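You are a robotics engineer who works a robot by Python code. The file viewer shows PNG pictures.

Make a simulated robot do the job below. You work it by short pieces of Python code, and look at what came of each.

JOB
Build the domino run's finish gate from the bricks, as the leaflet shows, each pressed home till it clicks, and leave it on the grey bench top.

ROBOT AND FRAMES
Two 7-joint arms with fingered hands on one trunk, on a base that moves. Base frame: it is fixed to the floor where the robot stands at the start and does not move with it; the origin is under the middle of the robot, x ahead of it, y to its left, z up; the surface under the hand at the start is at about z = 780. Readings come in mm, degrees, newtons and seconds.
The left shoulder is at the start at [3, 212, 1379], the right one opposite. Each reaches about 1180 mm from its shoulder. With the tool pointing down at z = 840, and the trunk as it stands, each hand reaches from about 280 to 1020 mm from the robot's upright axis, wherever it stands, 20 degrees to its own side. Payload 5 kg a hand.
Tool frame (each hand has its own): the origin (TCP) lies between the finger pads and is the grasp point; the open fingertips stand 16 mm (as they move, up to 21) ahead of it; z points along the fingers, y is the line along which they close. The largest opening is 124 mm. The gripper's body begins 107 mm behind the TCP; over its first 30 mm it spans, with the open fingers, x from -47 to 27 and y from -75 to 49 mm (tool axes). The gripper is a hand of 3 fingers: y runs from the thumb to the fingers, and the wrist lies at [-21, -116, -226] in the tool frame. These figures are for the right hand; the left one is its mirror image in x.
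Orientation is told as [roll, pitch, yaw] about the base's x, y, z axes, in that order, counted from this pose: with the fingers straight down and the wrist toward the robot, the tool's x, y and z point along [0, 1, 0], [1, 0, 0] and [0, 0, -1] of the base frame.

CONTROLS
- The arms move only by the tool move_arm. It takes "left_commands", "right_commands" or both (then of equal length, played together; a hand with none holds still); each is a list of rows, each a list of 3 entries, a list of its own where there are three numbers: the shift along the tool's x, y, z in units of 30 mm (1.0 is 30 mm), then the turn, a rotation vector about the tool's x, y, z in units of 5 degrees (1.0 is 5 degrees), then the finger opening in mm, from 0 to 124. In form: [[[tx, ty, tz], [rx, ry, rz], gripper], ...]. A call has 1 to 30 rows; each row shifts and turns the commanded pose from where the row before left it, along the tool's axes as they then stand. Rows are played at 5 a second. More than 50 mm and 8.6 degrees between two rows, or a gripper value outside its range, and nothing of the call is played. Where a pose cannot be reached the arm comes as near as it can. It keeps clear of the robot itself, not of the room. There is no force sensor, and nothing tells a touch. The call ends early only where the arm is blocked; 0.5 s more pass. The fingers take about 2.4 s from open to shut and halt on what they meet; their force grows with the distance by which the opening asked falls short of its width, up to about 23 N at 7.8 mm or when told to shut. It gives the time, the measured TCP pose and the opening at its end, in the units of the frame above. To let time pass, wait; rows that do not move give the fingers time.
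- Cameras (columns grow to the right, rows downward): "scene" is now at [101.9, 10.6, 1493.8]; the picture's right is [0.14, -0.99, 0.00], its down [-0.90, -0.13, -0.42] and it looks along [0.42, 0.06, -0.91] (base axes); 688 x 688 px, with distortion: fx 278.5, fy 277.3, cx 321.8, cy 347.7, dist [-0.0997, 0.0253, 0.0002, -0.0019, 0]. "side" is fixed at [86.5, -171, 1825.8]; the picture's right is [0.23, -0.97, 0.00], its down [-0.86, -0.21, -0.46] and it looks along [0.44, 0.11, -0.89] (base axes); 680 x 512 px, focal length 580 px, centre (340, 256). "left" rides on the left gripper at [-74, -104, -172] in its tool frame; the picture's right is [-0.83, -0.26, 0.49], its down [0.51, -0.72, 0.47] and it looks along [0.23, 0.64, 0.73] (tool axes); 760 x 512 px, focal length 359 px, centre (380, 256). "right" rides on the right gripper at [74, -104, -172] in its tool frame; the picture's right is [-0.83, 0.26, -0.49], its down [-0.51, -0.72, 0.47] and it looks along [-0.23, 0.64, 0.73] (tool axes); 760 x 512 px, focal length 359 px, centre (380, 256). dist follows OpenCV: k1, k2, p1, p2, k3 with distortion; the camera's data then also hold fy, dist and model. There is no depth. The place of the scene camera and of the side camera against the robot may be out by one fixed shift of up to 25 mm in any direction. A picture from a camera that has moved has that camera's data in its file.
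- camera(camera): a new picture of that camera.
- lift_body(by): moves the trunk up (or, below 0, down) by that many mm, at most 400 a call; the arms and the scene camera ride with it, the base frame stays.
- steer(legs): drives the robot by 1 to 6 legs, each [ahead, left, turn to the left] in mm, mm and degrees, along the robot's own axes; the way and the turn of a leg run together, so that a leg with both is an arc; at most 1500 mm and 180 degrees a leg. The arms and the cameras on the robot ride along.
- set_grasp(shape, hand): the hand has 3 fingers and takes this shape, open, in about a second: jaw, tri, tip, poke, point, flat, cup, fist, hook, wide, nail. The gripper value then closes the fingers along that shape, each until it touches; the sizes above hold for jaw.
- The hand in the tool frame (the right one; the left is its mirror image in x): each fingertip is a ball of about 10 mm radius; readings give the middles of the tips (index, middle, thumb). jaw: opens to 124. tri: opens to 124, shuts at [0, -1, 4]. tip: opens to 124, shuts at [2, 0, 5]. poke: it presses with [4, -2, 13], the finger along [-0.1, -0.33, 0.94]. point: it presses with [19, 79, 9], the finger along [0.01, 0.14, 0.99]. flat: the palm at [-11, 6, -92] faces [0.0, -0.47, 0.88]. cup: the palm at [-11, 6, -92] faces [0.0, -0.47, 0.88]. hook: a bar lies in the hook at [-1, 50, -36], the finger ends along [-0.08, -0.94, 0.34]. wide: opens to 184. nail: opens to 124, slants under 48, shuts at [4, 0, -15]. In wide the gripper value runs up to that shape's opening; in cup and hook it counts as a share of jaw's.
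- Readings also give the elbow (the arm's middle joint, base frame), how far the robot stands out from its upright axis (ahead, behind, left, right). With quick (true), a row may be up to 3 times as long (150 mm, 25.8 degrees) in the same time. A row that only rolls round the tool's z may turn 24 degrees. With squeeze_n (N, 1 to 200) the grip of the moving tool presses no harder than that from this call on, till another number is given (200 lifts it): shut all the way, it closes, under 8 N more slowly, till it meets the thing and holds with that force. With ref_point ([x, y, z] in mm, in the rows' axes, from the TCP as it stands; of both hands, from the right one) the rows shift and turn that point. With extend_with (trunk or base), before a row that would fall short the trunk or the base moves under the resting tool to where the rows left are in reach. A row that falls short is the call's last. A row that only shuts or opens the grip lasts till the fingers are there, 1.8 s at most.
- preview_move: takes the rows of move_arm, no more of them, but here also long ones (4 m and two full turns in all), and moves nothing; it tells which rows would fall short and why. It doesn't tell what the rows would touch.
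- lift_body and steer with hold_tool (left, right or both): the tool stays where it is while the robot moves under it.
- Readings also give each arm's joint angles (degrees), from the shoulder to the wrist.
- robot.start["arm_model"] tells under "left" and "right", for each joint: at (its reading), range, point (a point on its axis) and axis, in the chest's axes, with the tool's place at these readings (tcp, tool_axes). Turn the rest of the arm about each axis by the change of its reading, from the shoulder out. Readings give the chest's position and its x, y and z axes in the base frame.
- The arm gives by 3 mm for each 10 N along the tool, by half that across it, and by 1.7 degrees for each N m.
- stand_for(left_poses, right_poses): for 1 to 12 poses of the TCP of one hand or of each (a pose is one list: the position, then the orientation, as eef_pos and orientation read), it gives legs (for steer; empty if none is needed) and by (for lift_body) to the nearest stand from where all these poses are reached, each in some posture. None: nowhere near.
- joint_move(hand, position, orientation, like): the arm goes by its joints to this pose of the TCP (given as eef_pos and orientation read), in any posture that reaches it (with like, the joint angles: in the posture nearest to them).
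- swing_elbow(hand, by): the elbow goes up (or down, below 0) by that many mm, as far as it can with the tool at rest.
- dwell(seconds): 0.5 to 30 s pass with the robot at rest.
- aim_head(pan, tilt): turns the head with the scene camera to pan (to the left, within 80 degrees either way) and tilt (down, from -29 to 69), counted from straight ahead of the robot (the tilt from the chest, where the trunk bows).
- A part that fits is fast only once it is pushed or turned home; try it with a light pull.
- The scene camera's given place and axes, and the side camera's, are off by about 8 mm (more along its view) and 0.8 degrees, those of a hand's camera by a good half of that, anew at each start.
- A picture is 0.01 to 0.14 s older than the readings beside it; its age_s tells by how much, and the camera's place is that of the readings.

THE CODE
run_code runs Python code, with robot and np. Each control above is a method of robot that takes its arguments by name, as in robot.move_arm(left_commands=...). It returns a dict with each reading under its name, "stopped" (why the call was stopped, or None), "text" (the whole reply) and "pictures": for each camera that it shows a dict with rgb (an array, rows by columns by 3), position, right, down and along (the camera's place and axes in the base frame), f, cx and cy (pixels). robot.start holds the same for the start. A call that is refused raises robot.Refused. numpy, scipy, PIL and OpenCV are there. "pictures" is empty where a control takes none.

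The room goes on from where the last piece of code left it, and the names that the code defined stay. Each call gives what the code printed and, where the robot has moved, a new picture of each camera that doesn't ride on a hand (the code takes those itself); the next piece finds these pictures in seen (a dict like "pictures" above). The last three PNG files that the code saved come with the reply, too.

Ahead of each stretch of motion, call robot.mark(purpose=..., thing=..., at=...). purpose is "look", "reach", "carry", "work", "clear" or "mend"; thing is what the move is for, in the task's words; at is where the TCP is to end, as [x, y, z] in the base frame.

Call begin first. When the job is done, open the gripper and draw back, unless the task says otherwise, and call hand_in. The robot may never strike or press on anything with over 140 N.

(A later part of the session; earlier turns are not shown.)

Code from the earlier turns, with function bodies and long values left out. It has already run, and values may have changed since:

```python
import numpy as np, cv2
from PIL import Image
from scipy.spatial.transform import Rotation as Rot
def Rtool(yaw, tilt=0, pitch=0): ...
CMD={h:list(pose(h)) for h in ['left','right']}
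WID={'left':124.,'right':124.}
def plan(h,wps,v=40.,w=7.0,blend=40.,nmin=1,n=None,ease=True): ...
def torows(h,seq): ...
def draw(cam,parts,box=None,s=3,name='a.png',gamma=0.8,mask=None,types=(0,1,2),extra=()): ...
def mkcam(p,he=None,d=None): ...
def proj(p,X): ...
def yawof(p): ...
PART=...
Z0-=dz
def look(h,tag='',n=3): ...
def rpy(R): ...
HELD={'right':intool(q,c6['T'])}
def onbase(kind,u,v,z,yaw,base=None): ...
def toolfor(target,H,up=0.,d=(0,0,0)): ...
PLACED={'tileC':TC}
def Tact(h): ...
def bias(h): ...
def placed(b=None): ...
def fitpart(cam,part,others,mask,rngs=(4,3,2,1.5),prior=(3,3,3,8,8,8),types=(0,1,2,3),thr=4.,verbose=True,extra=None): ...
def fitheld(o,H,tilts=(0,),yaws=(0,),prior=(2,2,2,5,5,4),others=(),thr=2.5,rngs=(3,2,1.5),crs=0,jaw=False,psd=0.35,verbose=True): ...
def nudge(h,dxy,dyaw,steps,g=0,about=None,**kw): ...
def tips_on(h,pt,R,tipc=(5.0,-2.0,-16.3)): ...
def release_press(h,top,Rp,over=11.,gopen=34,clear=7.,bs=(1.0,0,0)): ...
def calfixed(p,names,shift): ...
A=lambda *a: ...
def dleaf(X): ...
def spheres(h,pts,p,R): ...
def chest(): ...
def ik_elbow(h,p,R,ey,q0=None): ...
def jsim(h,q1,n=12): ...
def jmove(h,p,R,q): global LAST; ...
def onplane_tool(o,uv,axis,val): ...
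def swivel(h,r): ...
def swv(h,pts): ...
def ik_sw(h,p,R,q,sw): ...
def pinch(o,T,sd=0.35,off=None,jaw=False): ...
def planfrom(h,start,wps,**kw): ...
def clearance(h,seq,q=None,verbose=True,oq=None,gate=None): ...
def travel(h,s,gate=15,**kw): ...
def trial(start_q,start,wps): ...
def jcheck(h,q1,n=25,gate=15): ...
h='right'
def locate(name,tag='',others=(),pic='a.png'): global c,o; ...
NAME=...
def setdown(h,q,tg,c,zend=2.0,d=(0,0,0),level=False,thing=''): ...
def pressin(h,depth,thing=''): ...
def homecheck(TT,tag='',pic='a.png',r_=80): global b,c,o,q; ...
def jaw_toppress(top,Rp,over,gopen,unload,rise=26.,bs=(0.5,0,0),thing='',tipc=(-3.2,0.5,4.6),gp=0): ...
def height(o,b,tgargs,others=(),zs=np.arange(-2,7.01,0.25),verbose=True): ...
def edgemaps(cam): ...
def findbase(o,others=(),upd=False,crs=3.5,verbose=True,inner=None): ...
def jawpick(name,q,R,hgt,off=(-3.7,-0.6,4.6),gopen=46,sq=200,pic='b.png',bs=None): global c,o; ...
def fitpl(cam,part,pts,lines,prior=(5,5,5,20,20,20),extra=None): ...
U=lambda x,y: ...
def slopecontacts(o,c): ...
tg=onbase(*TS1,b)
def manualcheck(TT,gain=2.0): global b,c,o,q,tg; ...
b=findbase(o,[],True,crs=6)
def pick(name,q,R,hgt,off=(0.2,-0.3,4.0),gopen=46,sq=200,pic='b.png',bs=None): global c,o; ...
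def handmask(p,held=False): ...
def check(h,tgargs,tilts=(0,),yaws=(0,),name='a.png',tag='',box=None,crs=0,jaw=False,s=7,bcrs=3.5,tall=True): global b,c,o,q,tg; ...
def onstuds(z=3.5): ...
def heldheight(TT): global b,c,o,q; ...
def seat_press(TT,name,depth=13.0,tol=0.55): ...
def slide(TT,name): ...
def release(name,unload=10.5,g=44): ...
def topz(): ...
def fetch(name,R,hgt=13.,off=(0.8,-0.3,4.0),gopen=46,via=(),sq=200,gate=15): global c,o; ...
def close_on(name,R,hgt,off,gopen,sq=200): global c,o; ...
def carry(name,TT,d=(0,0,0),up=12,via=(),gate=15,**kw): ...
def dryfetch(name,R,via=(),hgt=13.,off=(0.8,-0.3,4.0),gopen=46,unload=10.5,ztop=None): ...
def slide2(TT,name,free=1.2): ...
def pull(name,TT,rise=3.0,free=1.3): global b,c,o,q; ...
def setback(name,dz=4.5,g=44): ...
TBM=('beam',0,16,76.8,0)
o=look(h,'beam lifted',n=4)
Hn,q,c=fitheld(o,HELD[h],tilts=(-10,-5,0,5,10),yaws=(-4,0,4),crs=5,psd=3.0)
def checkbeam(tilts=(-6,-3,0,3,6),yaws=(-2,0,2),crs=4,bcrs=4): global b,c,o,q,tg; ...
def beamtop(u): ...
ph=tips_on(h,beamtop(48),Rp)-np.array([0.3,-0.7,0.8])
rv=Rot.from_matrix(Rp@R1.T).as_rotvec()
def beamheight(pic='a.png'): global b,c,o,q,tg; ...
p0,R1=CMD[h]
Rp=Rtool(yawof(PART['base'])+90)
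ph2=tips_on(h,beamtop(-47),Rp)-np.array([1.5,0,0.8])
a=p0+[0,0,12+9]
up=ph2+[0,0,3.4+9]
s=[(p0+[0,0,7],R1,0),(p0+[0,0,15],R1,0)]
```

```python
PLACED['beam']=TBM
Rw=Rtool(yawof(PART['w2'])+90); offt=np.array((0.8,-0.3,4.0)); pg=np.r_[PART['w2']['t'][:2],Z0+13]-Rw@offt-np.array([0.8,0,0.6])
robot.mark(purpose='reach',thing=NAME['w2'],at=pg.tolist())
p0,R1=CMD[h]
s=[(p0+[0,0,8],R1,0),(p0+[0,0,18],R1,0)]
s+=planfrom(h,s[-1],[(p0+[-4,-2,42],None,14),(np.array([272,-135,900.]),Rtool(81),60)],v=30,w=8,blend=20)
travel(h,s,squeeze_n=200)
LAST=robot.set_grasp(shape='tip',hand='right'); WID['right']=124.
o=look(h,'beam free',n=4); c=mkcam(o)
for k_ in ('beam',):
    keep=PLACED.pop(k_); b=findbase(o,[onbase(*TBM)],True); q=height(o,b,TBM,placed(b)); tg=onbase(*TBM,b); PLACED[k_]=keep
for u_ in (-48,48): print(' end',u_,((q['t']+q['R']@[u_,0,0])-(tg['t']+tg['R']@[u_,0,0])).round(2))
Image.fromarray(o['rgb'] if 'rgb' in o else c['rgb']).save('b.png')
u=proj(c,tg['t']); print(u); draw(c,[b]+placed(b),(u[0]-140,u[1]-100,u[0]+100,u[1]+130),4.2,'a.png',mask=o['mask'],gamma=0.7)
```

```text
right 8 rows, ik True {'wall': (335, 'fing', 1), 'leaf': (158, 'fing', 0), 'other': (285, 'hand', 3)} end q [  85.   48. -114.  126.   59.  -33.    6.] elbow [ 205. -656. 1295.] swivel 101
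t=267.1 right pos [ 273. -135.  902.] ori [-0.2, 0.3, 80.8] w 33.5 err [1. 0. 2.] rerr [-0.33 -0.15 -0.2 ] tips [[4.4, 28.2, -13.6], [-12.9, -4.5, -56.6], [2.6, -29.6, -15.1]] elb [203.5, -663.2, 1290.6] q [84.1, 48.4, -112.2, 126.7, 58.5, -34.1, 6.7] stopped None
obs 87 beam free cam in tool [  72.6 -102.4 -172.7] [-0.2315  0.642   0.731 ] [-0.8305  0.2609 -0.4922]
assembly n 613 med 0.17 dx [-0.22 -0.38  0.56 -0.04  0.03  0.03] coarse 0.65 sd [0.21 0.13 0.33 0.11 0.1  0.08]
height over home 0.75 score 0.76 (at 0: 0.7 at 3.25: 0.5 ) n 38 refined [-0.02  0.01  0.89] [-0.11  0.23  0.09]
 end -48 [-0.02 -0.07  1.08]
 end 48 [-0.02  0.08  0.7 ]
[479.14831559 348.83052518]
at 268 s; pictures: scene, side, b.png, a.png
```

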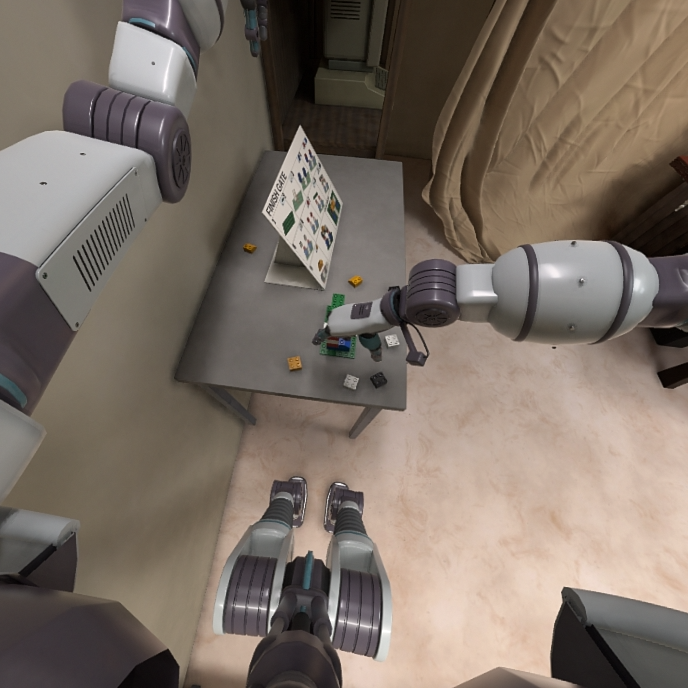

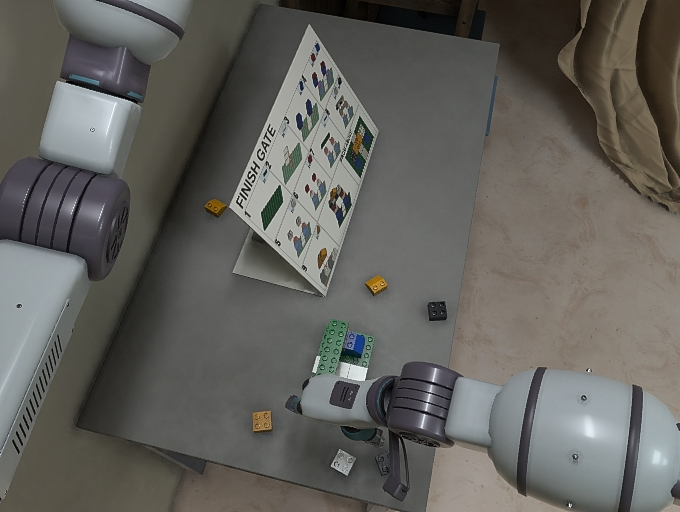

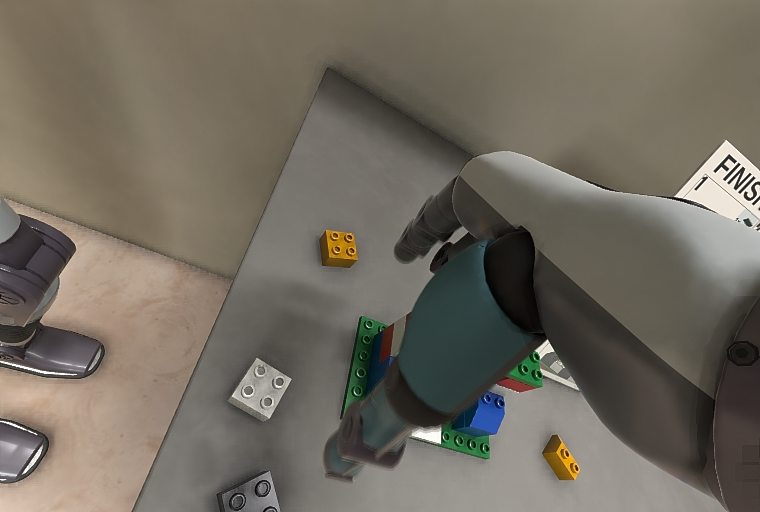

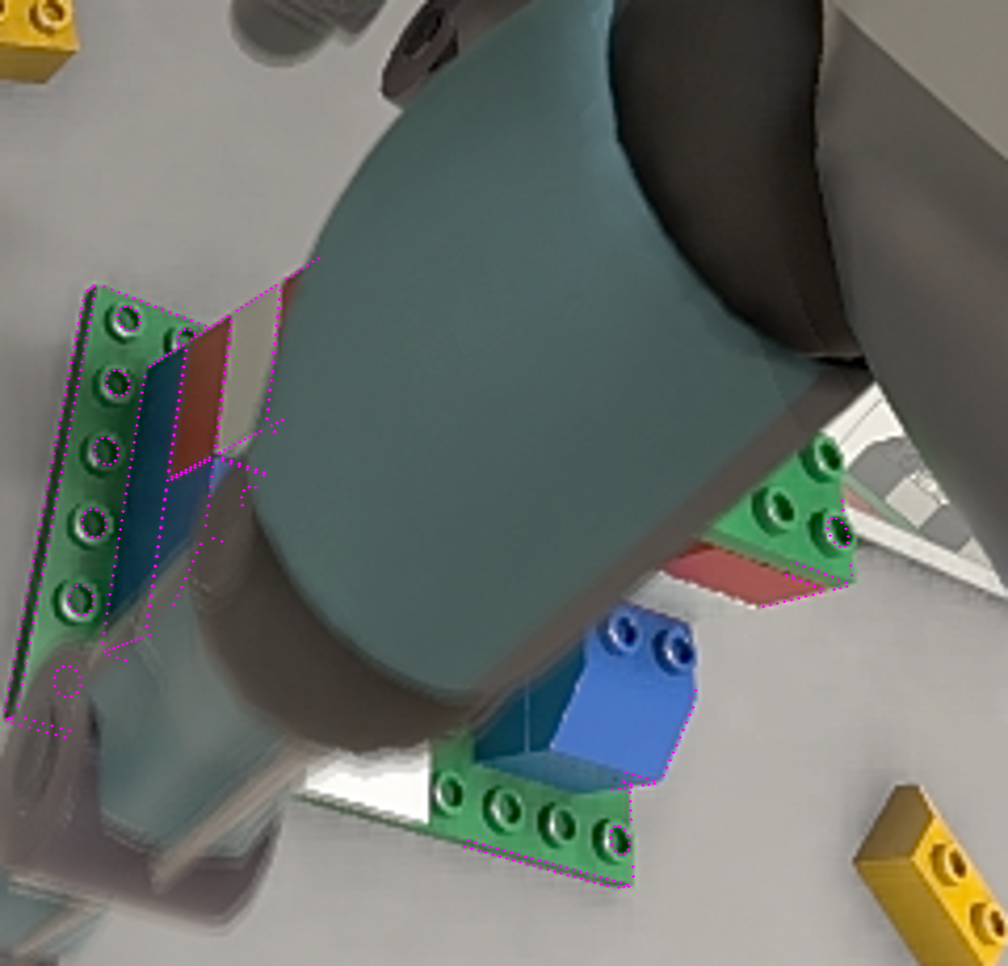

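```python
robot.mark(purpose='reach',thing=NAME['w2'],at=pg.tolist())
s=plan(h,[(np.r_[pg[:2]+[6,4],pg[2]+62],Rw,66),(pg+[0,0,30],Rw,46)],v=30,w=8,blend=16); s=s[:-1]+planfrom(h,s[-2],[(pg+[0,0,25],Rw,46),(pg,Rw,46)],v=12,blend=4)
print([(x[0].round(0).tolist(),round(x[2])) for x in s])
travel(h,s)
pg=close_on('w2',Rw,13.,offt,46)
print(yawof(PART['w2']),rpy(HELD[h]['R']))
```

```text
[([268.0, -137.0, 896.0], 118), ([262.0, -141.0, 888.0], 107), ([255.0, -145.0, 879.0], 95), ([248.0, -149.0, 870.0], 83), ([241.0, -154.0, 861.0], 71), ([236.0, -157.0, 847.0], 59), ([233.0, -159.0, 832.0], 50), ([233.0, -159.0, 827.0], 48), ([232.0, -159.0, 818.0], 46), ([232.0, -159.0, 807.0], 46), ([232.0, -159.0, 799.0], 46), ([232.0, -159.0, 795.0], 46)]
right 12 rows, ik True {'wall': (375, 'fing', 0), 'leaf': (241, 'fing', 0), 'other': (314, 'hand', 0)} end q [  69.   51. -111.  123.   38.  -31.   17.] elbow [ 159. -671. 1212.] swivel 98
t=271.3 right pos [ 233.1 -159.8  798.7] ori [0.1, 0.2, 75.3] w 43.5 err [ 1.  -0.4  3.3] rerr [-0.17  0.15 -0.1 ] tips [[1.3, 31.9, 4.8], [-12.9, -4.5, -56.6], [0.4, -34.1, 3.7]] elb [157.0, -671.1, 1213.6] q [69.0, 50.6, -110.7, 123.3, 38.5, -31.8, 16.4] stopped None
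obs 88 at w2 cam in tool [  72.7 -103.5 -169.6] [-0.2328  0.6399  0.7323] [-0.829   0.263  -0.4936]
fit b22 n 177 med 0.16 dx [-0.47 -0.19  0.13  0.02 -0.04 -0.32] sd [0.19 0.18 0.35 0.14 0.13 0.2 ]
grasp error [-0.7  0.5 -1.4]
t=273.2 right pos [ 232.6 -158.4  795.3] ori [0.1, 0.1, 75.3] w 27.3 err [0.5 1.  1.2] rerr [-0.07  0.12 -0.1 ] tips [[2.4, 22.8, 5.4], [-11.3, -5.1, -64.1], [0.7, -22.5, 3.4]] elb [157.0, -671.1, 1213.6] q [68.8, 50.6, -110.7, 123.3, 38.4, -31.7, 16.5] stopped None
held [ 2.2  0.6 16. ]
-14.600151978903678 [-1.7968e+02  4.0000e-02 -1.7974e+02]
at 273 s; pictures: scene, side
```

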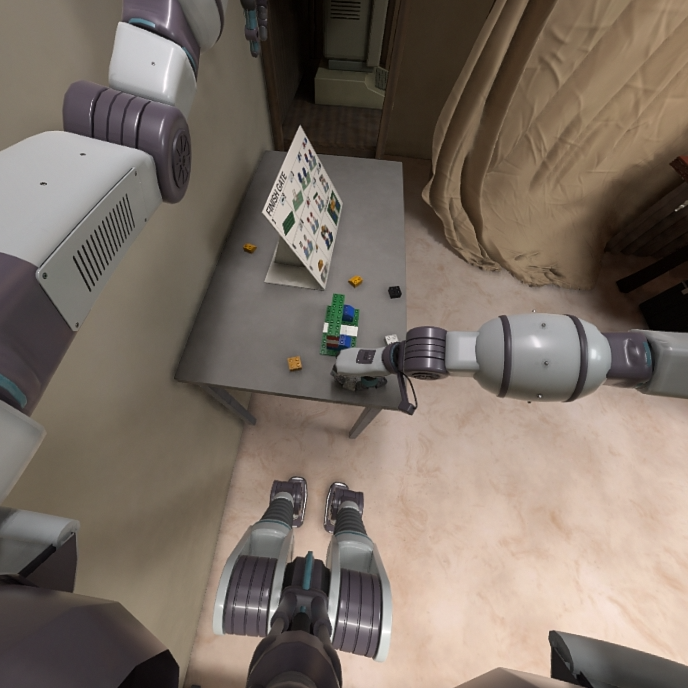

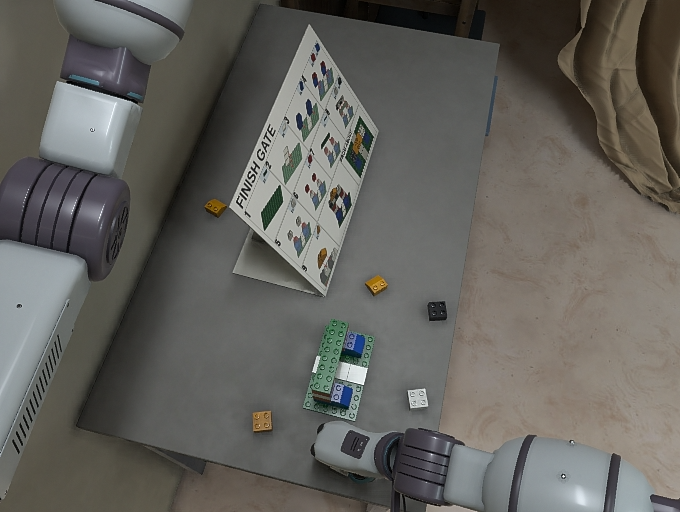

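```python
SZ={'b22':(16,16,19.2),'b24':(32,16,19.2),'slope':(16,16,19.2),'beam':(64,16,6.4),'tile':(16,16,2.2)}
def asmdist(X):
    d=np.full(len(X),1e9)
    for p_ in placed():
        a,b_,hh=SZ[p_['kind']]; L=(X-p_['t'])@p_['R']; e=np.c_[np.abs(L[:,0])-a,np.abs(L[:,1])-b_,np.abs(L[:,2]-(hh+4.3)/2)-(hh+4.3)/2]
        d=np.minimum(d,np.linalg.norm(np.maximum(e,0),axis=1)+np.minimum(e.max(1),0))
    return d
def asmclear(s,H=None,start=None):
    out=[]; prev=start or (CMD[h][0],CMD[h][1],WID[h])
    for cur in s:
        m=1e9
        for f_ in (0.33,0.67,1):
            p=prev[0]+(cur[0]-prev[0])*f_; R=cur[1]; g=max(cur[2],26 if H else 0)/2+10
            P=np.array([[1,g,4.5],[0,-g,3.5],[1,g+12,-20],[0,-g-11,-24],[-12,-4,-57],[0,g+20,-50],[0,-g-20,-50]]); r_=np.array([10,10,12,14,12,14,16])
            m=min(m,(asmdist(p+P@R.T)-r_).min())
            if H is not None:
                g_=np.linspace(-16,16,5); C=np.array([(a,b_,z) for a in g_ for b_ in g_ for z in (0,19.2)]); m=min(m,asmdist(p+(H['t']+C@H['R'].T)@R.T).min())
        out.append(round(float(m))); prev=cur
    return out
def carry2(name,TT,via,d=(0,0,0),up=12,gate=15,dry=False,lift=48,zc=None,**kw):
    pg=CMD[h][0]; pc,Rc=toolfor(onbase(*TT),HELD[h],up=up,d=d); pc-=[0.8,-0.5,1.4]
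    zc=zc or max(topz()+HELD[h]['t'][2]+14,pc[2]+16)
    wps=[(np.r_[pg[:2],pg[2]+lift],None,0)]+[(np.array(p,float),Rc if R_=='end' else R_,0) if isinstance(R_,str) else (np.array(p,float),R_,0) for p,R_ in via]+[(np.r_[pc[:2],zc],Rc,0),(pc+[0,0,9],Rc,0)]
    s=plan(h,wps,v=36,w=8,blend=16); s+=[(pc+[0,0,z],Rc,0) for z in (4.5,1.5,0)]
    ac=asmclear(s,HELD[h]); print('gate clearance',ac,'pc',pc.round(1))
    if dry: clearance(h,s); return s
    if min(ac[:-6])<9: raise RuntimeError('too near the gate, nothing moved')
    robot.mark(purpose='carry',thing=NAME[name],at=pc.tolist())
    travel(h,s,gate=gate)
    check(h,TT,**{**dict(tilts=(-5,0,5),yaws=(-2,2),crs=4,bcrs=4),**kw})
TW2=('b22',48,16,83.2,0)
carry2('w2',TW2,via=[((275,-145,908),None),((380,-112,913),'end')])
```

```text
gate clearance [63, 62, 52, 38, 22, 21, 22, 23, 22, 15, 11, 8, 6] pc [ 434.  -101.9  895.2]
right 13 rows, ik True {'wall': (339, 'fing', 12), 'leaf': (92, 'fing', 12), 'other': (281, 'hand', 7)} end q [  89.   36. -112.  101.  101.  -33.  -37.] elbow [ 276. -576. 1310.] swivel 104
t=276.4 right pos [ 434.6 -103.   895.7] ori [0.0, 0.3, 89.3] w 27.2 err [ 0.6 -1.1  0.5] rerr [ 0.02 -0.04 -0.15] tips [[2.4, 22.8, 5.4], [-11.9, -2.8, -71.3], [0.7, -22.5, 3.4]] elb [271.6, -578.2, 1304.4] q [88.3, 36.3, -110.3, 100.8, 100.1, -33.9, -36.2] stopped None
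obs 89  cam in tool [  73.5 -104.2 -172. ] [-0.2318  0.6405  0.7322] [-0.8294  0.2631 -0.4927]
held [ 1.4  0.2 16.5] score 0.95
assembly n 2177 med 0.2 dx [-0.38 -0.82 -0.39 -0.31  0.    0.38] coarse 0.78 sd [0.04 0.04 0.13 0.05 0.05 0.03]
OFFSET (base axes) [ 1.41 -1.23 11.02] turn [-0.77 -0.23  0.27]
at 276 s; pictures: scene, side, a.png
```

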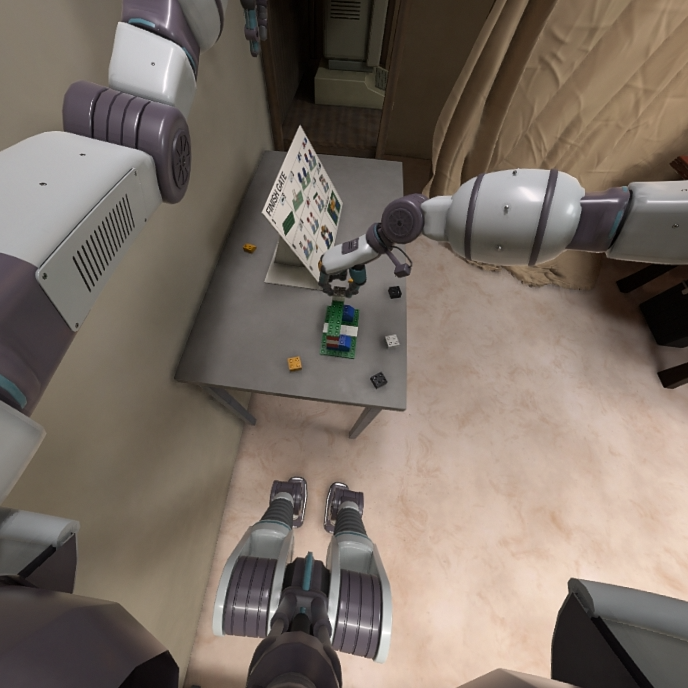

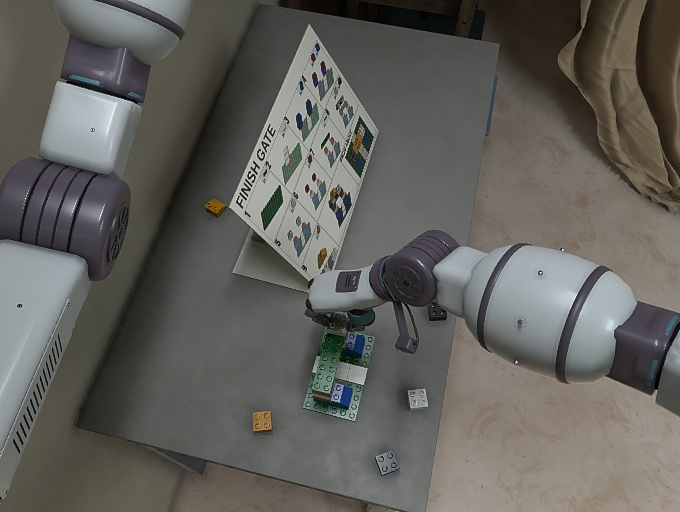

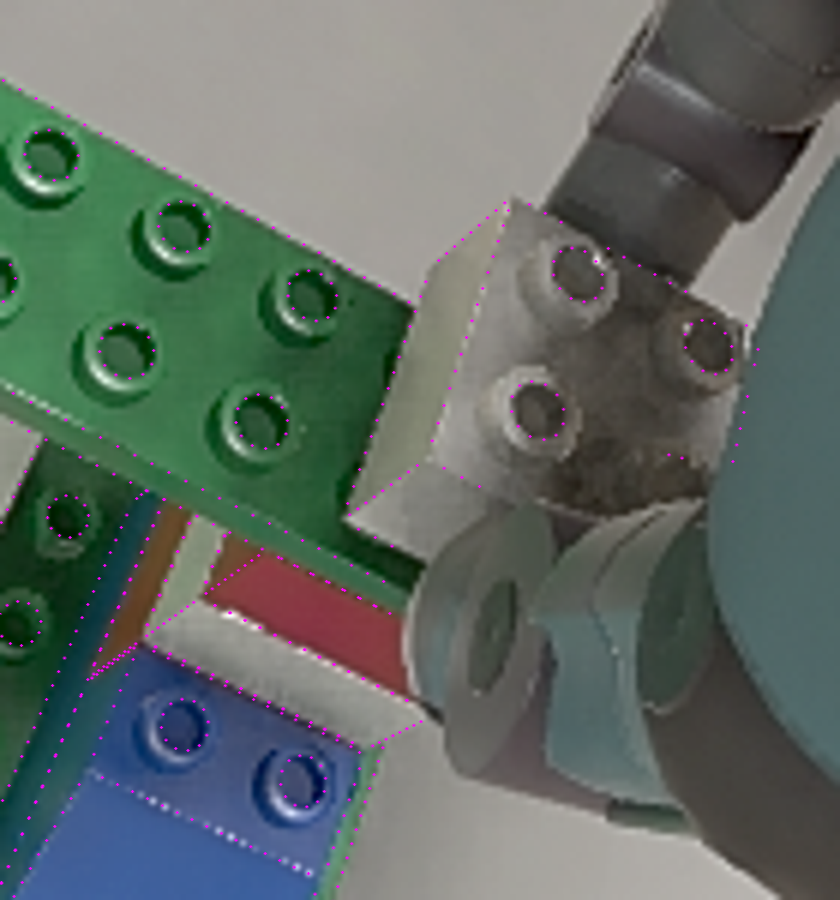

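```python
def heightof(name):
    keep=PLACED.pop(name)
    try:
        bb=findbase(o,[onbase(*keep),q],False,verbose=False); r_=height(o,bb,keep,placed(bb)+[q])
    finally: PLACED[name]=keep
    return r_,onbase(*keep,bb)
r_,t_=heightof('beam')
for u_ in (-48,48): print(' beam end',u_,((r_['t']+r_['R']@[u_,0,0])-(t_['t']+t_['R']@[u_,0,0])).round(2))
setdown(h,q,tg,c,2.0,d=(0.1,0,0),level=True,thing=NAME['w2']); seat_press(TW2,'w2',tol=0.9)
```

```text
height over home 0.0 score 0.71 (at 0: 0.71 at 3.25: 0.33 ) n 409 refined [-0.12 -0.02 -0.17] [-0.22  0.06  0.04]
 beam end -48 [-0.12 -0.06 -0.12]
 beam end 48 [-0.12  0.01 -0.22]
t=277.7 right pos [ 432.5 -101.7  889.4] ori [0.1, -0.2, 88.9] w 27.3 err [-0.2 -0.8  3.2] rerr [-0.25 -0.18 -0.28] tips [[2.4, 22.8, 5.4], [-11.9, -2.8, -71.3], [0.7, -22.5, 3.4]] elb [271.3, -578.5, 1300.7] q [87.4, 36.3, -110.2, 100.6, 99.6, -33.1, -36.0] stopped None
obs 90  cam in tool [  72.7 -104.6 -172. ] [-0.2331  0.6398  0.7322] [-0.8307  0.2605 -0.492 ]
held [ 1.4  0.2 16.2] score 1.0
assembly n 2147 med 0.2 dx [-0.42  0.16  0.89 -0.36  0.07 -0.21] coarse 0.78 sd [0.04 0.04 0.12 0.05 0.04 0.03]
OFFSET (base axes) [ 0.01 -0.11  3.82] turn [-0.03 -0.54 -0.33]
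along the ray at 3.5 : [0.13 0.06 3.5 ]
t=278.9 right pos [ 433.9 -100.1  885.6] ori [0.0, -0.3, 88.9] w 28.2 err [ 1.2  0.8 12.4] rerr [-0.15 -0.28 -0.28] tips [[2.4, 22.8, 5.4], [-11.9, -2.8, -71.3], [0.7, -22.5, 3.4]] elb [271.0, -576.3, 1293.2] q [86.7, 36.1, -110.0, 99.9, 99.5, -33.0, -36.5] stopped None
obs 91 pressed cam in tool [  72.3 -104.5 -169.7] [-0.2333  0.6412  0.7311] [-0.8287  0.2623 -0.4945]
assembly n 2131 med 0.21 dx [ 1.45  1.54  0.75 -0.21  0.08  0.1 ] coarse 0.77 sd [0.03 0.04 0.12 0.05 0.04 0.03]
height over home -0.25 score 0.67 (at 0: 0.66 at 3.25: 0.35 ) n 124 refined [ 0.01 -0.   -0.04] [-0.06 -0.25 -0.3 ]
at 279 s; pictures: scene, side, a.png, b.png
```

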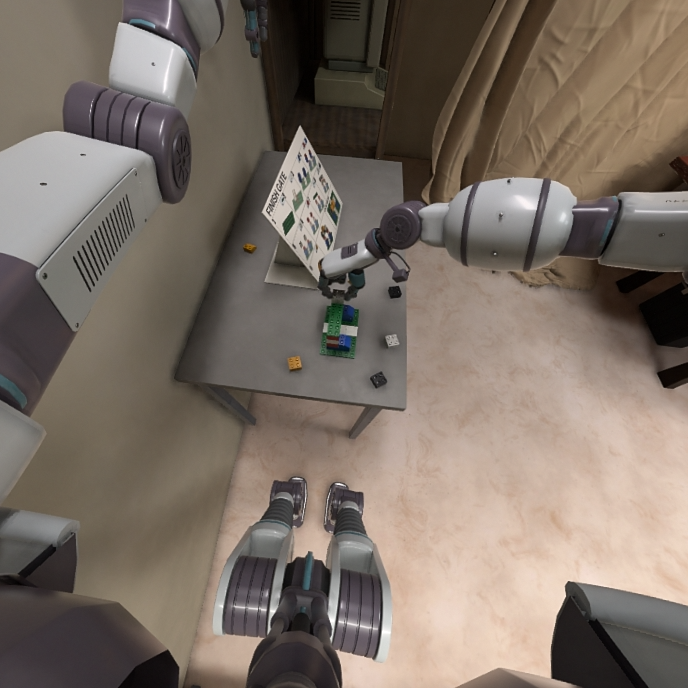

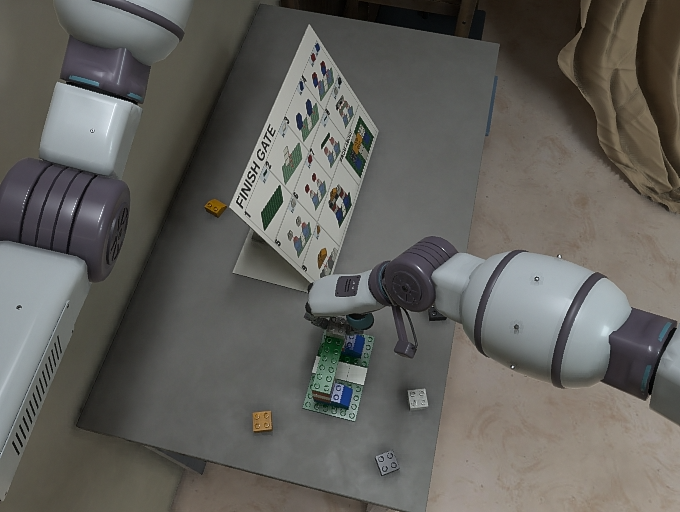

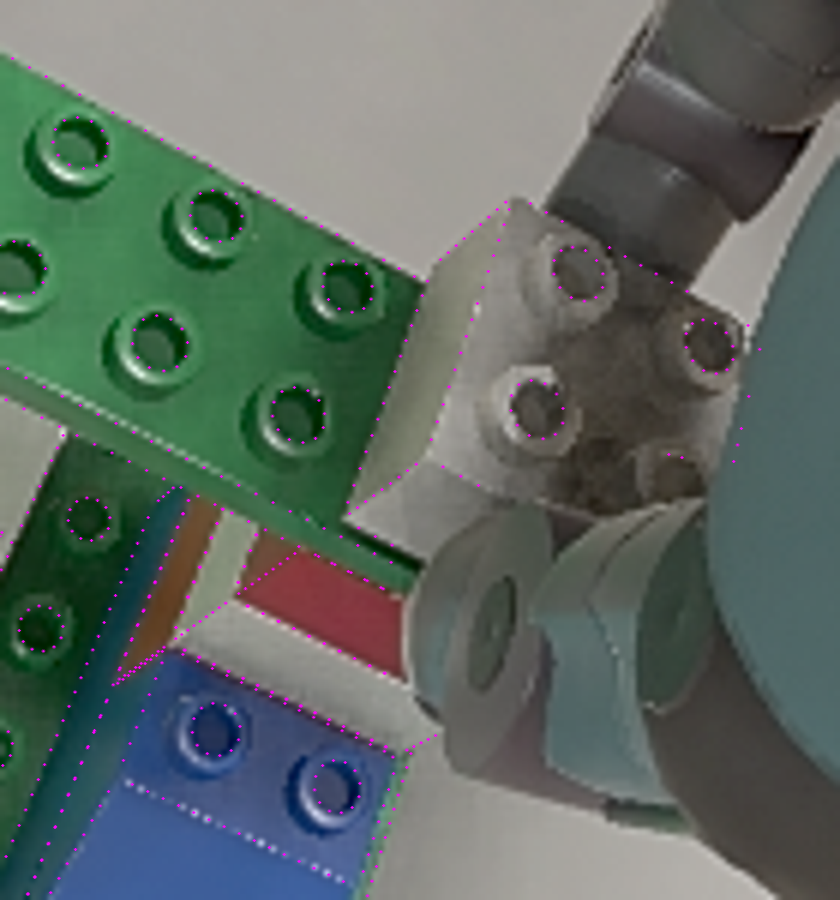

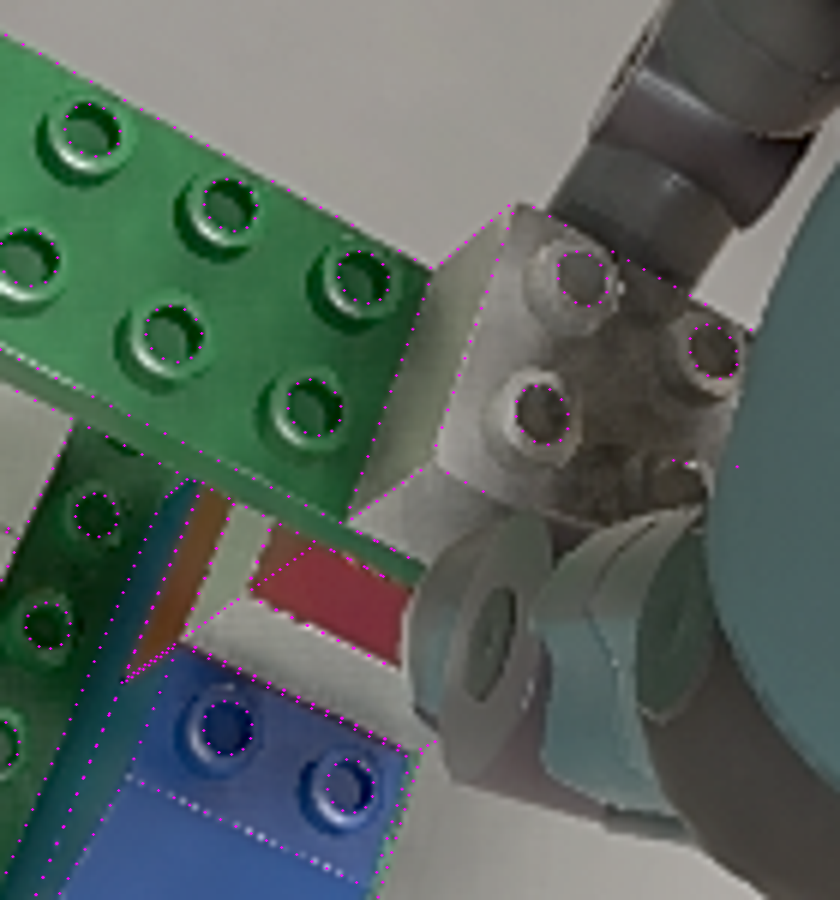

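```python
print(robot.start['arm_model']['right'].keys() if isinstance(robot.start['arm_model']['right'],dict) else type(robot.start['arm_model']['right']))
try: print([j['range'] for j in robot.start['arm_model']['right']['joints']])
except Exception as e: print(e, robot.start['arm_model']['right'])
PLACED['w2']=TW2
for nm in ('k1','w1','k2','y2'):
    for dy in (90,0,-90):
        yw=yawof(PART[nm])+dy
        if yw<-50: continue
        print(nm,round(yw),end=' '); s=dryfetch(nm,Rtool(yw))
        t=robot.preview_move(right_commands=torows(h,[(CMD[h][0]+[0,0,10.5],CMD[h][1],0)]+s[:29]))['text']; print('   ',t[:200].replace('\n',' | '))
PLACED.pop('w2')
```

```text
dict_keys(['at', 'range', 'point', 'axis', 'slides', 'tcp', 'tool_axes'])
'joints' {'at': [43.8, 27.67, -14.27, 98.87, 26.78, -91.42, 16.72], 'range': [[-66.0, 170.0], [-23.0, 147.0], [-147.0, 147.0], [2.0, 144.0], [-164.0, 164.0], [-115.0, 115.0], [-172.0, 172.0]], 'point': [[20.0, -128.0, 0.0], [20.0, -211.7, 0.0], [108.0, -278.4, -91.7], [341.2, -426.1, -284.7], [462.6, -400.8, -208.1], [665.3, -314.5, -4.0], [703.3, -314.5, -43.8]], 'axis': [[0.0, -1.0, 0.0], [-0.7218, 0.0, -0.6921], [0.6129, -0.4644, -0.6392], [-0.1336, -0.8583, 0.4955], [0.675, 0.2873, 0.6796], [0.2077, -0.9578, 0.1986], [0.6911, 0.0, -0.7228]], 'slides': [False, False, False, False, False, False, False], 'tcp': [806.7, -293.1, -214.4], 'tool_axes': [[0.0002, 1.0, 0.0002], [0.9931, -0.0002, 0.1169], [0.1169, 0.0001, -0.9931]]}
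k1 106 right 15 rows, ik True {'wall': (338, 'fing', 0), 'leaf': (95, 'fing', 0), 'other': (280, 'hand', 1)} end q [ 75.  36. -99.  67. 123. -58. -92.] elbow [ 250. -573. 1221.] swivel 99
    every row is in reach | right fingertips at the last pose, as now bent (base frame): [[532.0, -250.0, 793.0], [552.0, -270.0, 869.0], [546.0, -293.0, 795.0]]
k1 16 right 19 rows, ik True {'wall': (338, 'fing', 0), 'leaf': (95, 'fing', 0), 'other': (278, 'hand', 1)} end q [  74.   45. -103.   97.   30.  -41.   67.] elbow [ 202. -638. 1228.] swivel 99
    every row is in reach | right fingertips at the last pose, as now bent (base frame): [[560.0, -264.0, 793.0], [540.0, -284.0, 869.0], [518.0, -278.0, 795.0]]
w1 110 right 14 rows, ik True {'wall': (338, 'fing', 0), 'leaf': (95, 'fing', 0), 'other': (279, 'hand', 1)} end q [  76.   49. -107.   98.  113.  -45.  -80.] elbow [ 188. -660. 1249.] swivel 104
    every row is in reach | right fingertips at the last pose, as now bent (base frame): [[357.0, -242.0, 792.0], [378.0, -261.0, 869.0], [374.0, -284.0, 795.0]]
w1 20 right 18 rows, ik True {'wall': (338, 'fing', 0), 'leaf': (96, 'fing', 0), 'other': (277, 'hand', 1)} end q [  65.   55. -103.  119.   14.  -50.   75.] elbow [ 125. -696. 1213.] swivel 97
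    every row is in reach | right fingertips at the last pose, as now bent (base frame): [[386.0, -254.0, 793.0], [367.0, -276.0, 869.0], [344.0, -271.0, 795.0]]
k2 124 right 15 rows, ik True {'wall': (338, 'fing', 0), 'leaf': (96, 'fing', 0), 'other': (276, 'hand', 1)} end q [  77.   49. -114.  111.  104.  -44.  -78.] elbow [ 186. -664. 1252.] swivel 105
    every row is in reach | right fingertips at the last pose, as now bent (base frame): [[235.0, -214.0, 792.0], [260.0, -227.0, 868.0], [261.0, -250.0, 794.0]]
k2 34 right 17 rows, ik True {'wall': (338, 'fing', 0), 'leaf': (95, 'fing', 0), 'other': (276, 'hand', 1)} end q [  60.   58. -106.  129.    5.  -50.   69.] elbow [  91. -712. 1201.] swivel 97
    every row is in reach | right fingertips at the last pose, as now bent (base frame): [[266.0, -219.0, 793.0], [253.0, -244.0, 869.0], [229.0, -245.0, 795.0]]
y2 136 right 16 rows, ik True {'wall': (338, 'fing', 0), 'leaf': (50, 'fing', 15), 'other': (277, 'hand', 1)} end q [  76.   14.  -99.   45.  122.  -78. -114.] elbow [ 312. -405. 1204.] swivel 95
    every row is in reach | right fingertips at the last pose, as now bent (base frame): [[550.0, -133.0, 792.0], [578.0, -140.0, 869.0], [584.0, -162.0, 795.0]]
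y2 46 right 15 rows, ik True {'wall': (338, 'fing', 0), 'leaf': (51, 'fing', 14), 'other': (277, 'hand', 1)} end q [  82.   32. -113.   85.   59.  -23.   29.] elbow [ 280. -546. 1258.] swivel 106
    every row is in reach | right fingertips at the last pose, as now bent (base frame): [[581.0, -130.0, 793.0], [574.0, -158.0, 869.0], [551.0, -164.0, 795.0]]
y2 -44 right 26 rows, ik True {'wall': (303, 'cam', 17), 'leaf': (41, 'cam', 25), 'other': (208, 'wrist', 17)} end q [ 68.  21. -94.  83.  30. -90. 116.] elbow [ 277. -457. 1157.] swivel 83
    every row is in reach | right fingertips at the last pose, as now bent (base frame): [[584.0, -162.0, 793.0], [556.0, -154.0, 869.0], [550.0, -132.0, 795.0]]
at 279 s; pictures: scene, side
```

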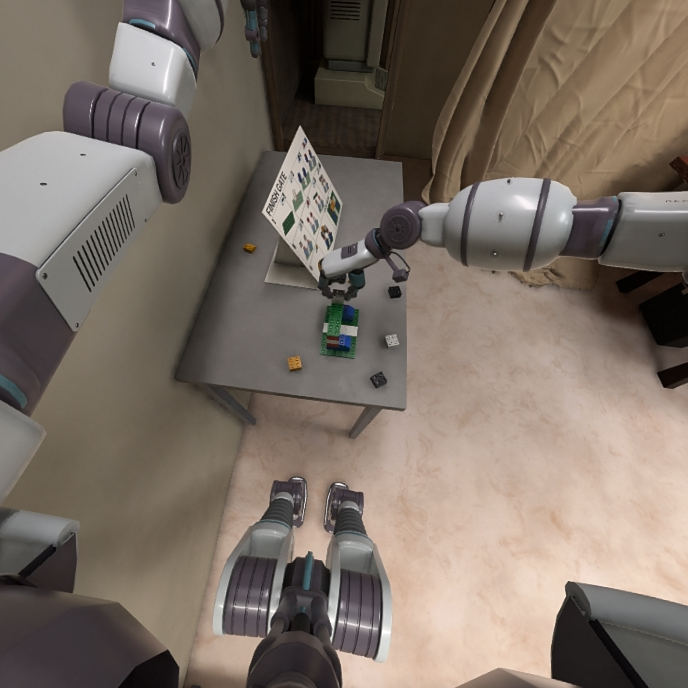

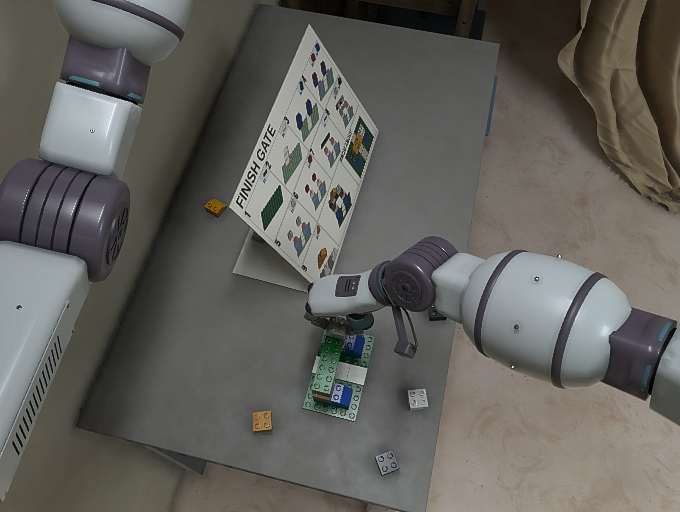

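```python
def fetch2(name,R,via,hgt=13.,off=(0.8,-0.3,4.0),gopen=46,rise=28,gate=15,dry=False,start=None,zin=55):
    off=np.array(off,float); pg=np.r_[PART[name]['t'][:2],Z0+hgt]-R@off-np.array([0.8,-0.5,1.5]); st=start or (CMD[h][0],CMD[h][1],WID[h]); p0=st[0]
    prev=np.array(via[-1][0],float) if via else p0; d=pg[:2]-prev[:2]; d=d/np.linalg.norm(d)
    wps=[(p0+[0,0,rise],None,gopen)]+[(np.array(p,float),R_,gopen) for p,R_ in via]+[(np.r_[pg[:2]-8*d,pg[2]+zin],R,gopen),(pg+[0,0,30],R,gopen)]
    s=planfrom(h,st,wps,v=40,w=8,blend=20); s=s[:-1]+planfrom(h,s[-2],[(pg+[0,0,25],R,gopen),(pg,R,gopen)],v=12,blend=4)
    ac=asmclear(s,None,st); print('gate clearance',ac)
    if dry: clearance(h,s); return s
    if min(ac[2:])<9 or min(ac)<4: raise RuntimeError('too near the gate, nothing moved')
    robot.mark(purpose='reach',thing=NAME[name],at=pg.tolist())
    travel(h,s,gate=gate,quiet=True)
    return close_on(name,R,hgt,off,gopen,200)
PLACED['w2']=TW2
Rk=Rtool(yawof(PART['k1'])+90)
s=fetch2('k1',Rk,[((462,-165,915),Rtool(96))],rise=36,dry=True,start=(CMD[h][0]+[0,0,11],CMD[h][1],44))
ac=asmclear(s,None,(CMD[h][0]+[0,0,11],CMD[h][1],44)); assert min(ac[2:])>=9 and min(ac)>=4
release('w2',unload=11)
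pg=fetch2('k1',Rk,[((462,-165,915),Rtool(96))],rise=36)
TK1=('b22',16,16,83.2,0)
carry2('k1',TK1,via=[((450,-185,905),Rtool(96)),((402,-135,922),'end')],d=(-3,0,0),zc=918)
```

```text
gate clearance [6, 7, 10, 9, 31, 51, 76, 92, 98, 98, 96, 93, 91, 91]
right 14 rows, ik True {'wall': (338, 'fing', 0), 'leaf': (95, 'fing', 0), 'other': (290, 'hand', 1)} end q [ 75.  36. -99.  67. 123. -58. -92.] elbow [ 251. -573. 1220.] swivel 99
gate clearance [6, 7, 10, 9, 31, 51, 76, 92, 98, 98, 96, 93, 91, 91]
right 14 rows, ik True {'wall': (338, 'fing', 0), 'leaf': (95, 'fing', 0), 'other': (291, 'hand', 1)} end q [ 75.  36. -99.  68. 123. -58. -92.] elbow [ 251. -573. 1222.] swivel 99
obs 92 at k1 cam in tool [  72.9 -103.  -170.4] [-0.2314  0.6405  0.7322] [-0.83    0.2628 -0.4921]
fit b22 n 166 med 0.17 dx [ 0.03 -0.25 -0.34  0.02 -0.01  0.84] sd [0.09 0.28 0.42 0.14 0.13 0.24]
grasp error [ 0.2  2.7 -2.9]
t=285.8 right pos [ 539.5 -265.9  796.8] ori [0.0, -0.2, 105.5] w 24.2 err [-0.5  0.4  5.2] rerr [ 0.19  0.05 -0.42] tips [[2.2, 22.3, 5.2], [-12.4, -3.4, -64.1], [-0.5, -23.1, 3.0]] elb [248.8, -571.0, 1221.6] q [74.8, 35.8, -98.5, 67.9, 123.0, -57.4, -91.4] stopped None
held [ 1.2  0.  16. ]
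gate clearance [98, 102, 90, 73, 53, 37, 24, 13, 11, 8, 4, 4, 4, 4] pc [ 398.5 -100.   895.2]
right 14 rows, ik True {'wall': (337, 'fing', 13), 'leaf': (117, 'fing', 13), 'other': (275, 'hand', 9)} end q [  89.   37. -113.  106.   93.  -31.  -27.] elbow [ 268. -586. 1313.] swivel 104
t=289.2 right pos [ 396.8 -100.9  897.3] ori [-0.1, 0.4, 88.0] w 24.3 err [-1.7 -0.9  2.1] rerr [-0.22 -0.17 -0.14] tips [[2.2, 22.3, 5.2], [-13.2, -2.9, -70.7], [-0.5, -23.1, 3.0]] elb [268.4, -588.2, 1310.1] q [89.1, 37.6, -112.6, 106.6, 91.8, -31.4, -26.2] stopped None
obs 93  cam in tool [  70.8 -104.3 -171.5] [-0.2318  0.6408  0.7319] [-0.8301  0.262  -0.4921]
held [ 2.2 -0.2 16.3] score 0.83
assembly n 1979 med 0.22 dx [-1.98 -1.84  0.46 -0.18  0.08 -0.2 ] coarse 0.75 sd [0.05 0.04 0.15 0.06 0.05 0.04]
OFFSET (base axes) [-3.02  0.6  11.76] turn [-1.92  0.27  1.17]
at 289 s; pictures: scene, side, a.png
```

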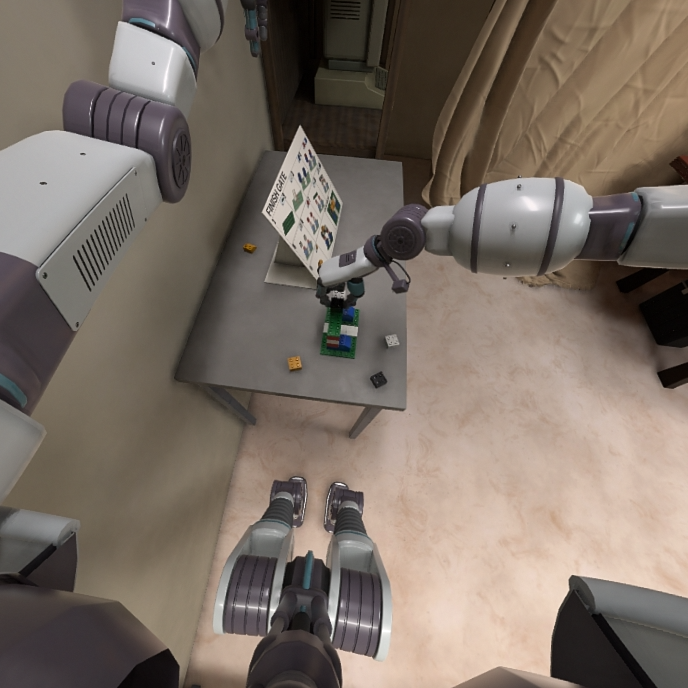

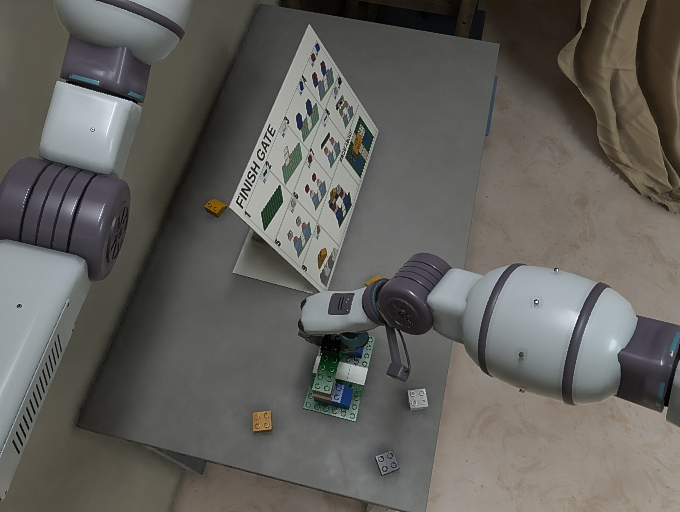

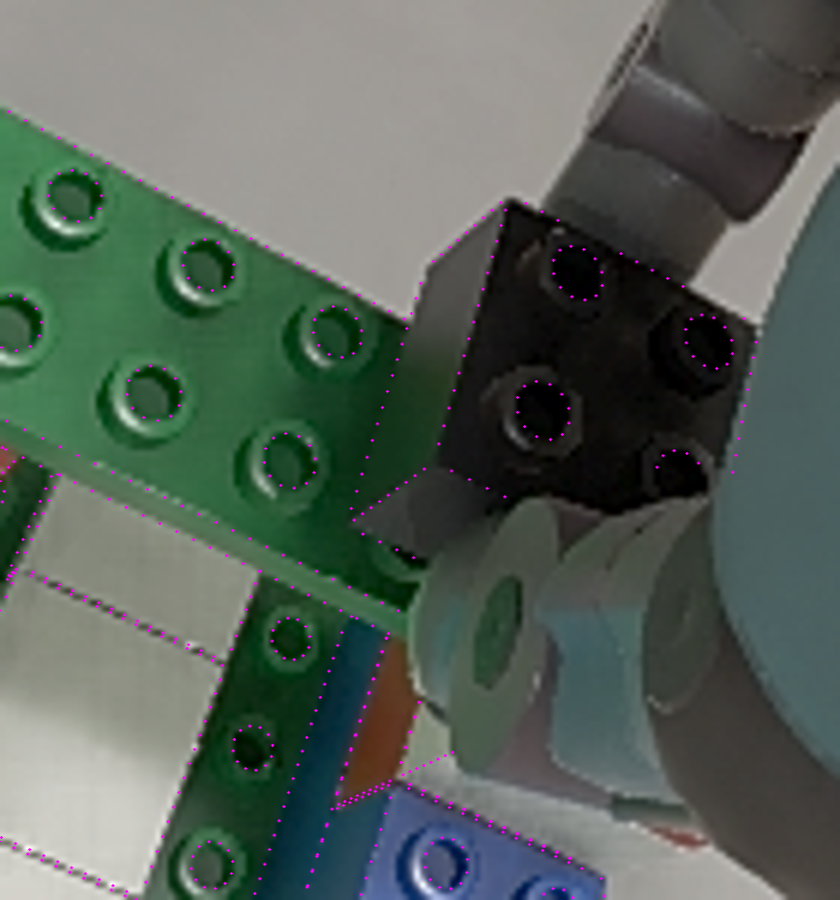

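```python
setdown(h,q,tg,c,2.0,d=(-0.2,0,0),level=True,thing=NAME['k1']); seat_press(TK1,'k1',tol=0.9)
```

```text
t=290.5 right pos [ 401.3 -101.3  889.5] ori [-0.3, -1.6, 86.9] w 24.9 err [-0.  -0.1  4. ] rerr [-0.16 -0.2  -0.07] tips [[2.2, 22.3, 5.2], [-13.2, -2.9, -70.7], [-0.5, -23.1, 3.0]] elb [264.6, -595.4, 1303.0] q [87.8, 38.4, -112.6, 106.1, 92.4, -28.8, -27.5] stopped None
obs 94  cam in tool [  73.8 -105.3 -171.6] [-0.2342  0.6403  0.7314] [-0.8295  0.2607 -0.494 ]
held [ 2.1 -0.3 15.9] score 0.87
assembly n 1953 med 0.21 dx [ 0.47  0.63  1.2  -0.23  0.04  0.18] coarse 0.74 sd [0.05 0.04 0.14 0.06 0.05 0.03]
OFFSET (base axes) [-0.12 -0.47  3.66] turn [ 0.05 -0.14 -0.18]
along the ray at 3.5 : [-0.05 -0.38  3.5 ]
t=291.9 right pos [ 400.2 -101.5  882.9] ori [-0.5, -1.7, 86.8] w 25.4 err [-1.1 -0.3 10.4] rerr [-0.07 -0.41 -0.17] tips [[2.2, 22.3, 5.2], [-13.2, -2.9, -70.7], [-0.5, -23.1, 3.0]] elb [262.4, -594.4, 1300.9] q [87.1, 38.2, -112.4, 105.5, 92.4, -28.6, -27.9] stopped None
obs 95 pressed cam in tool [  72.6 -104.2 -172.2] [-0.2323  0.64    0.7325] [-0.831   0.2609 -0.4914]
assembly n 1924 med 0.21 dx [-0.78 -0.12 -0.3  -0.22 -0.   -0.1 ] coarse 0.75 sd [0.04 0.04 0.13 0.06 0.05 0.03]
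height over home 0.0 score 0.44 (at 0: 0.44 at 3.25: 0.24 ) n 131 refined [ 0.09 -0.04 -0.14] [ 0.03  0.02 -0.06]
at 292 s; pictures: scene, side, a.png, b.png
```

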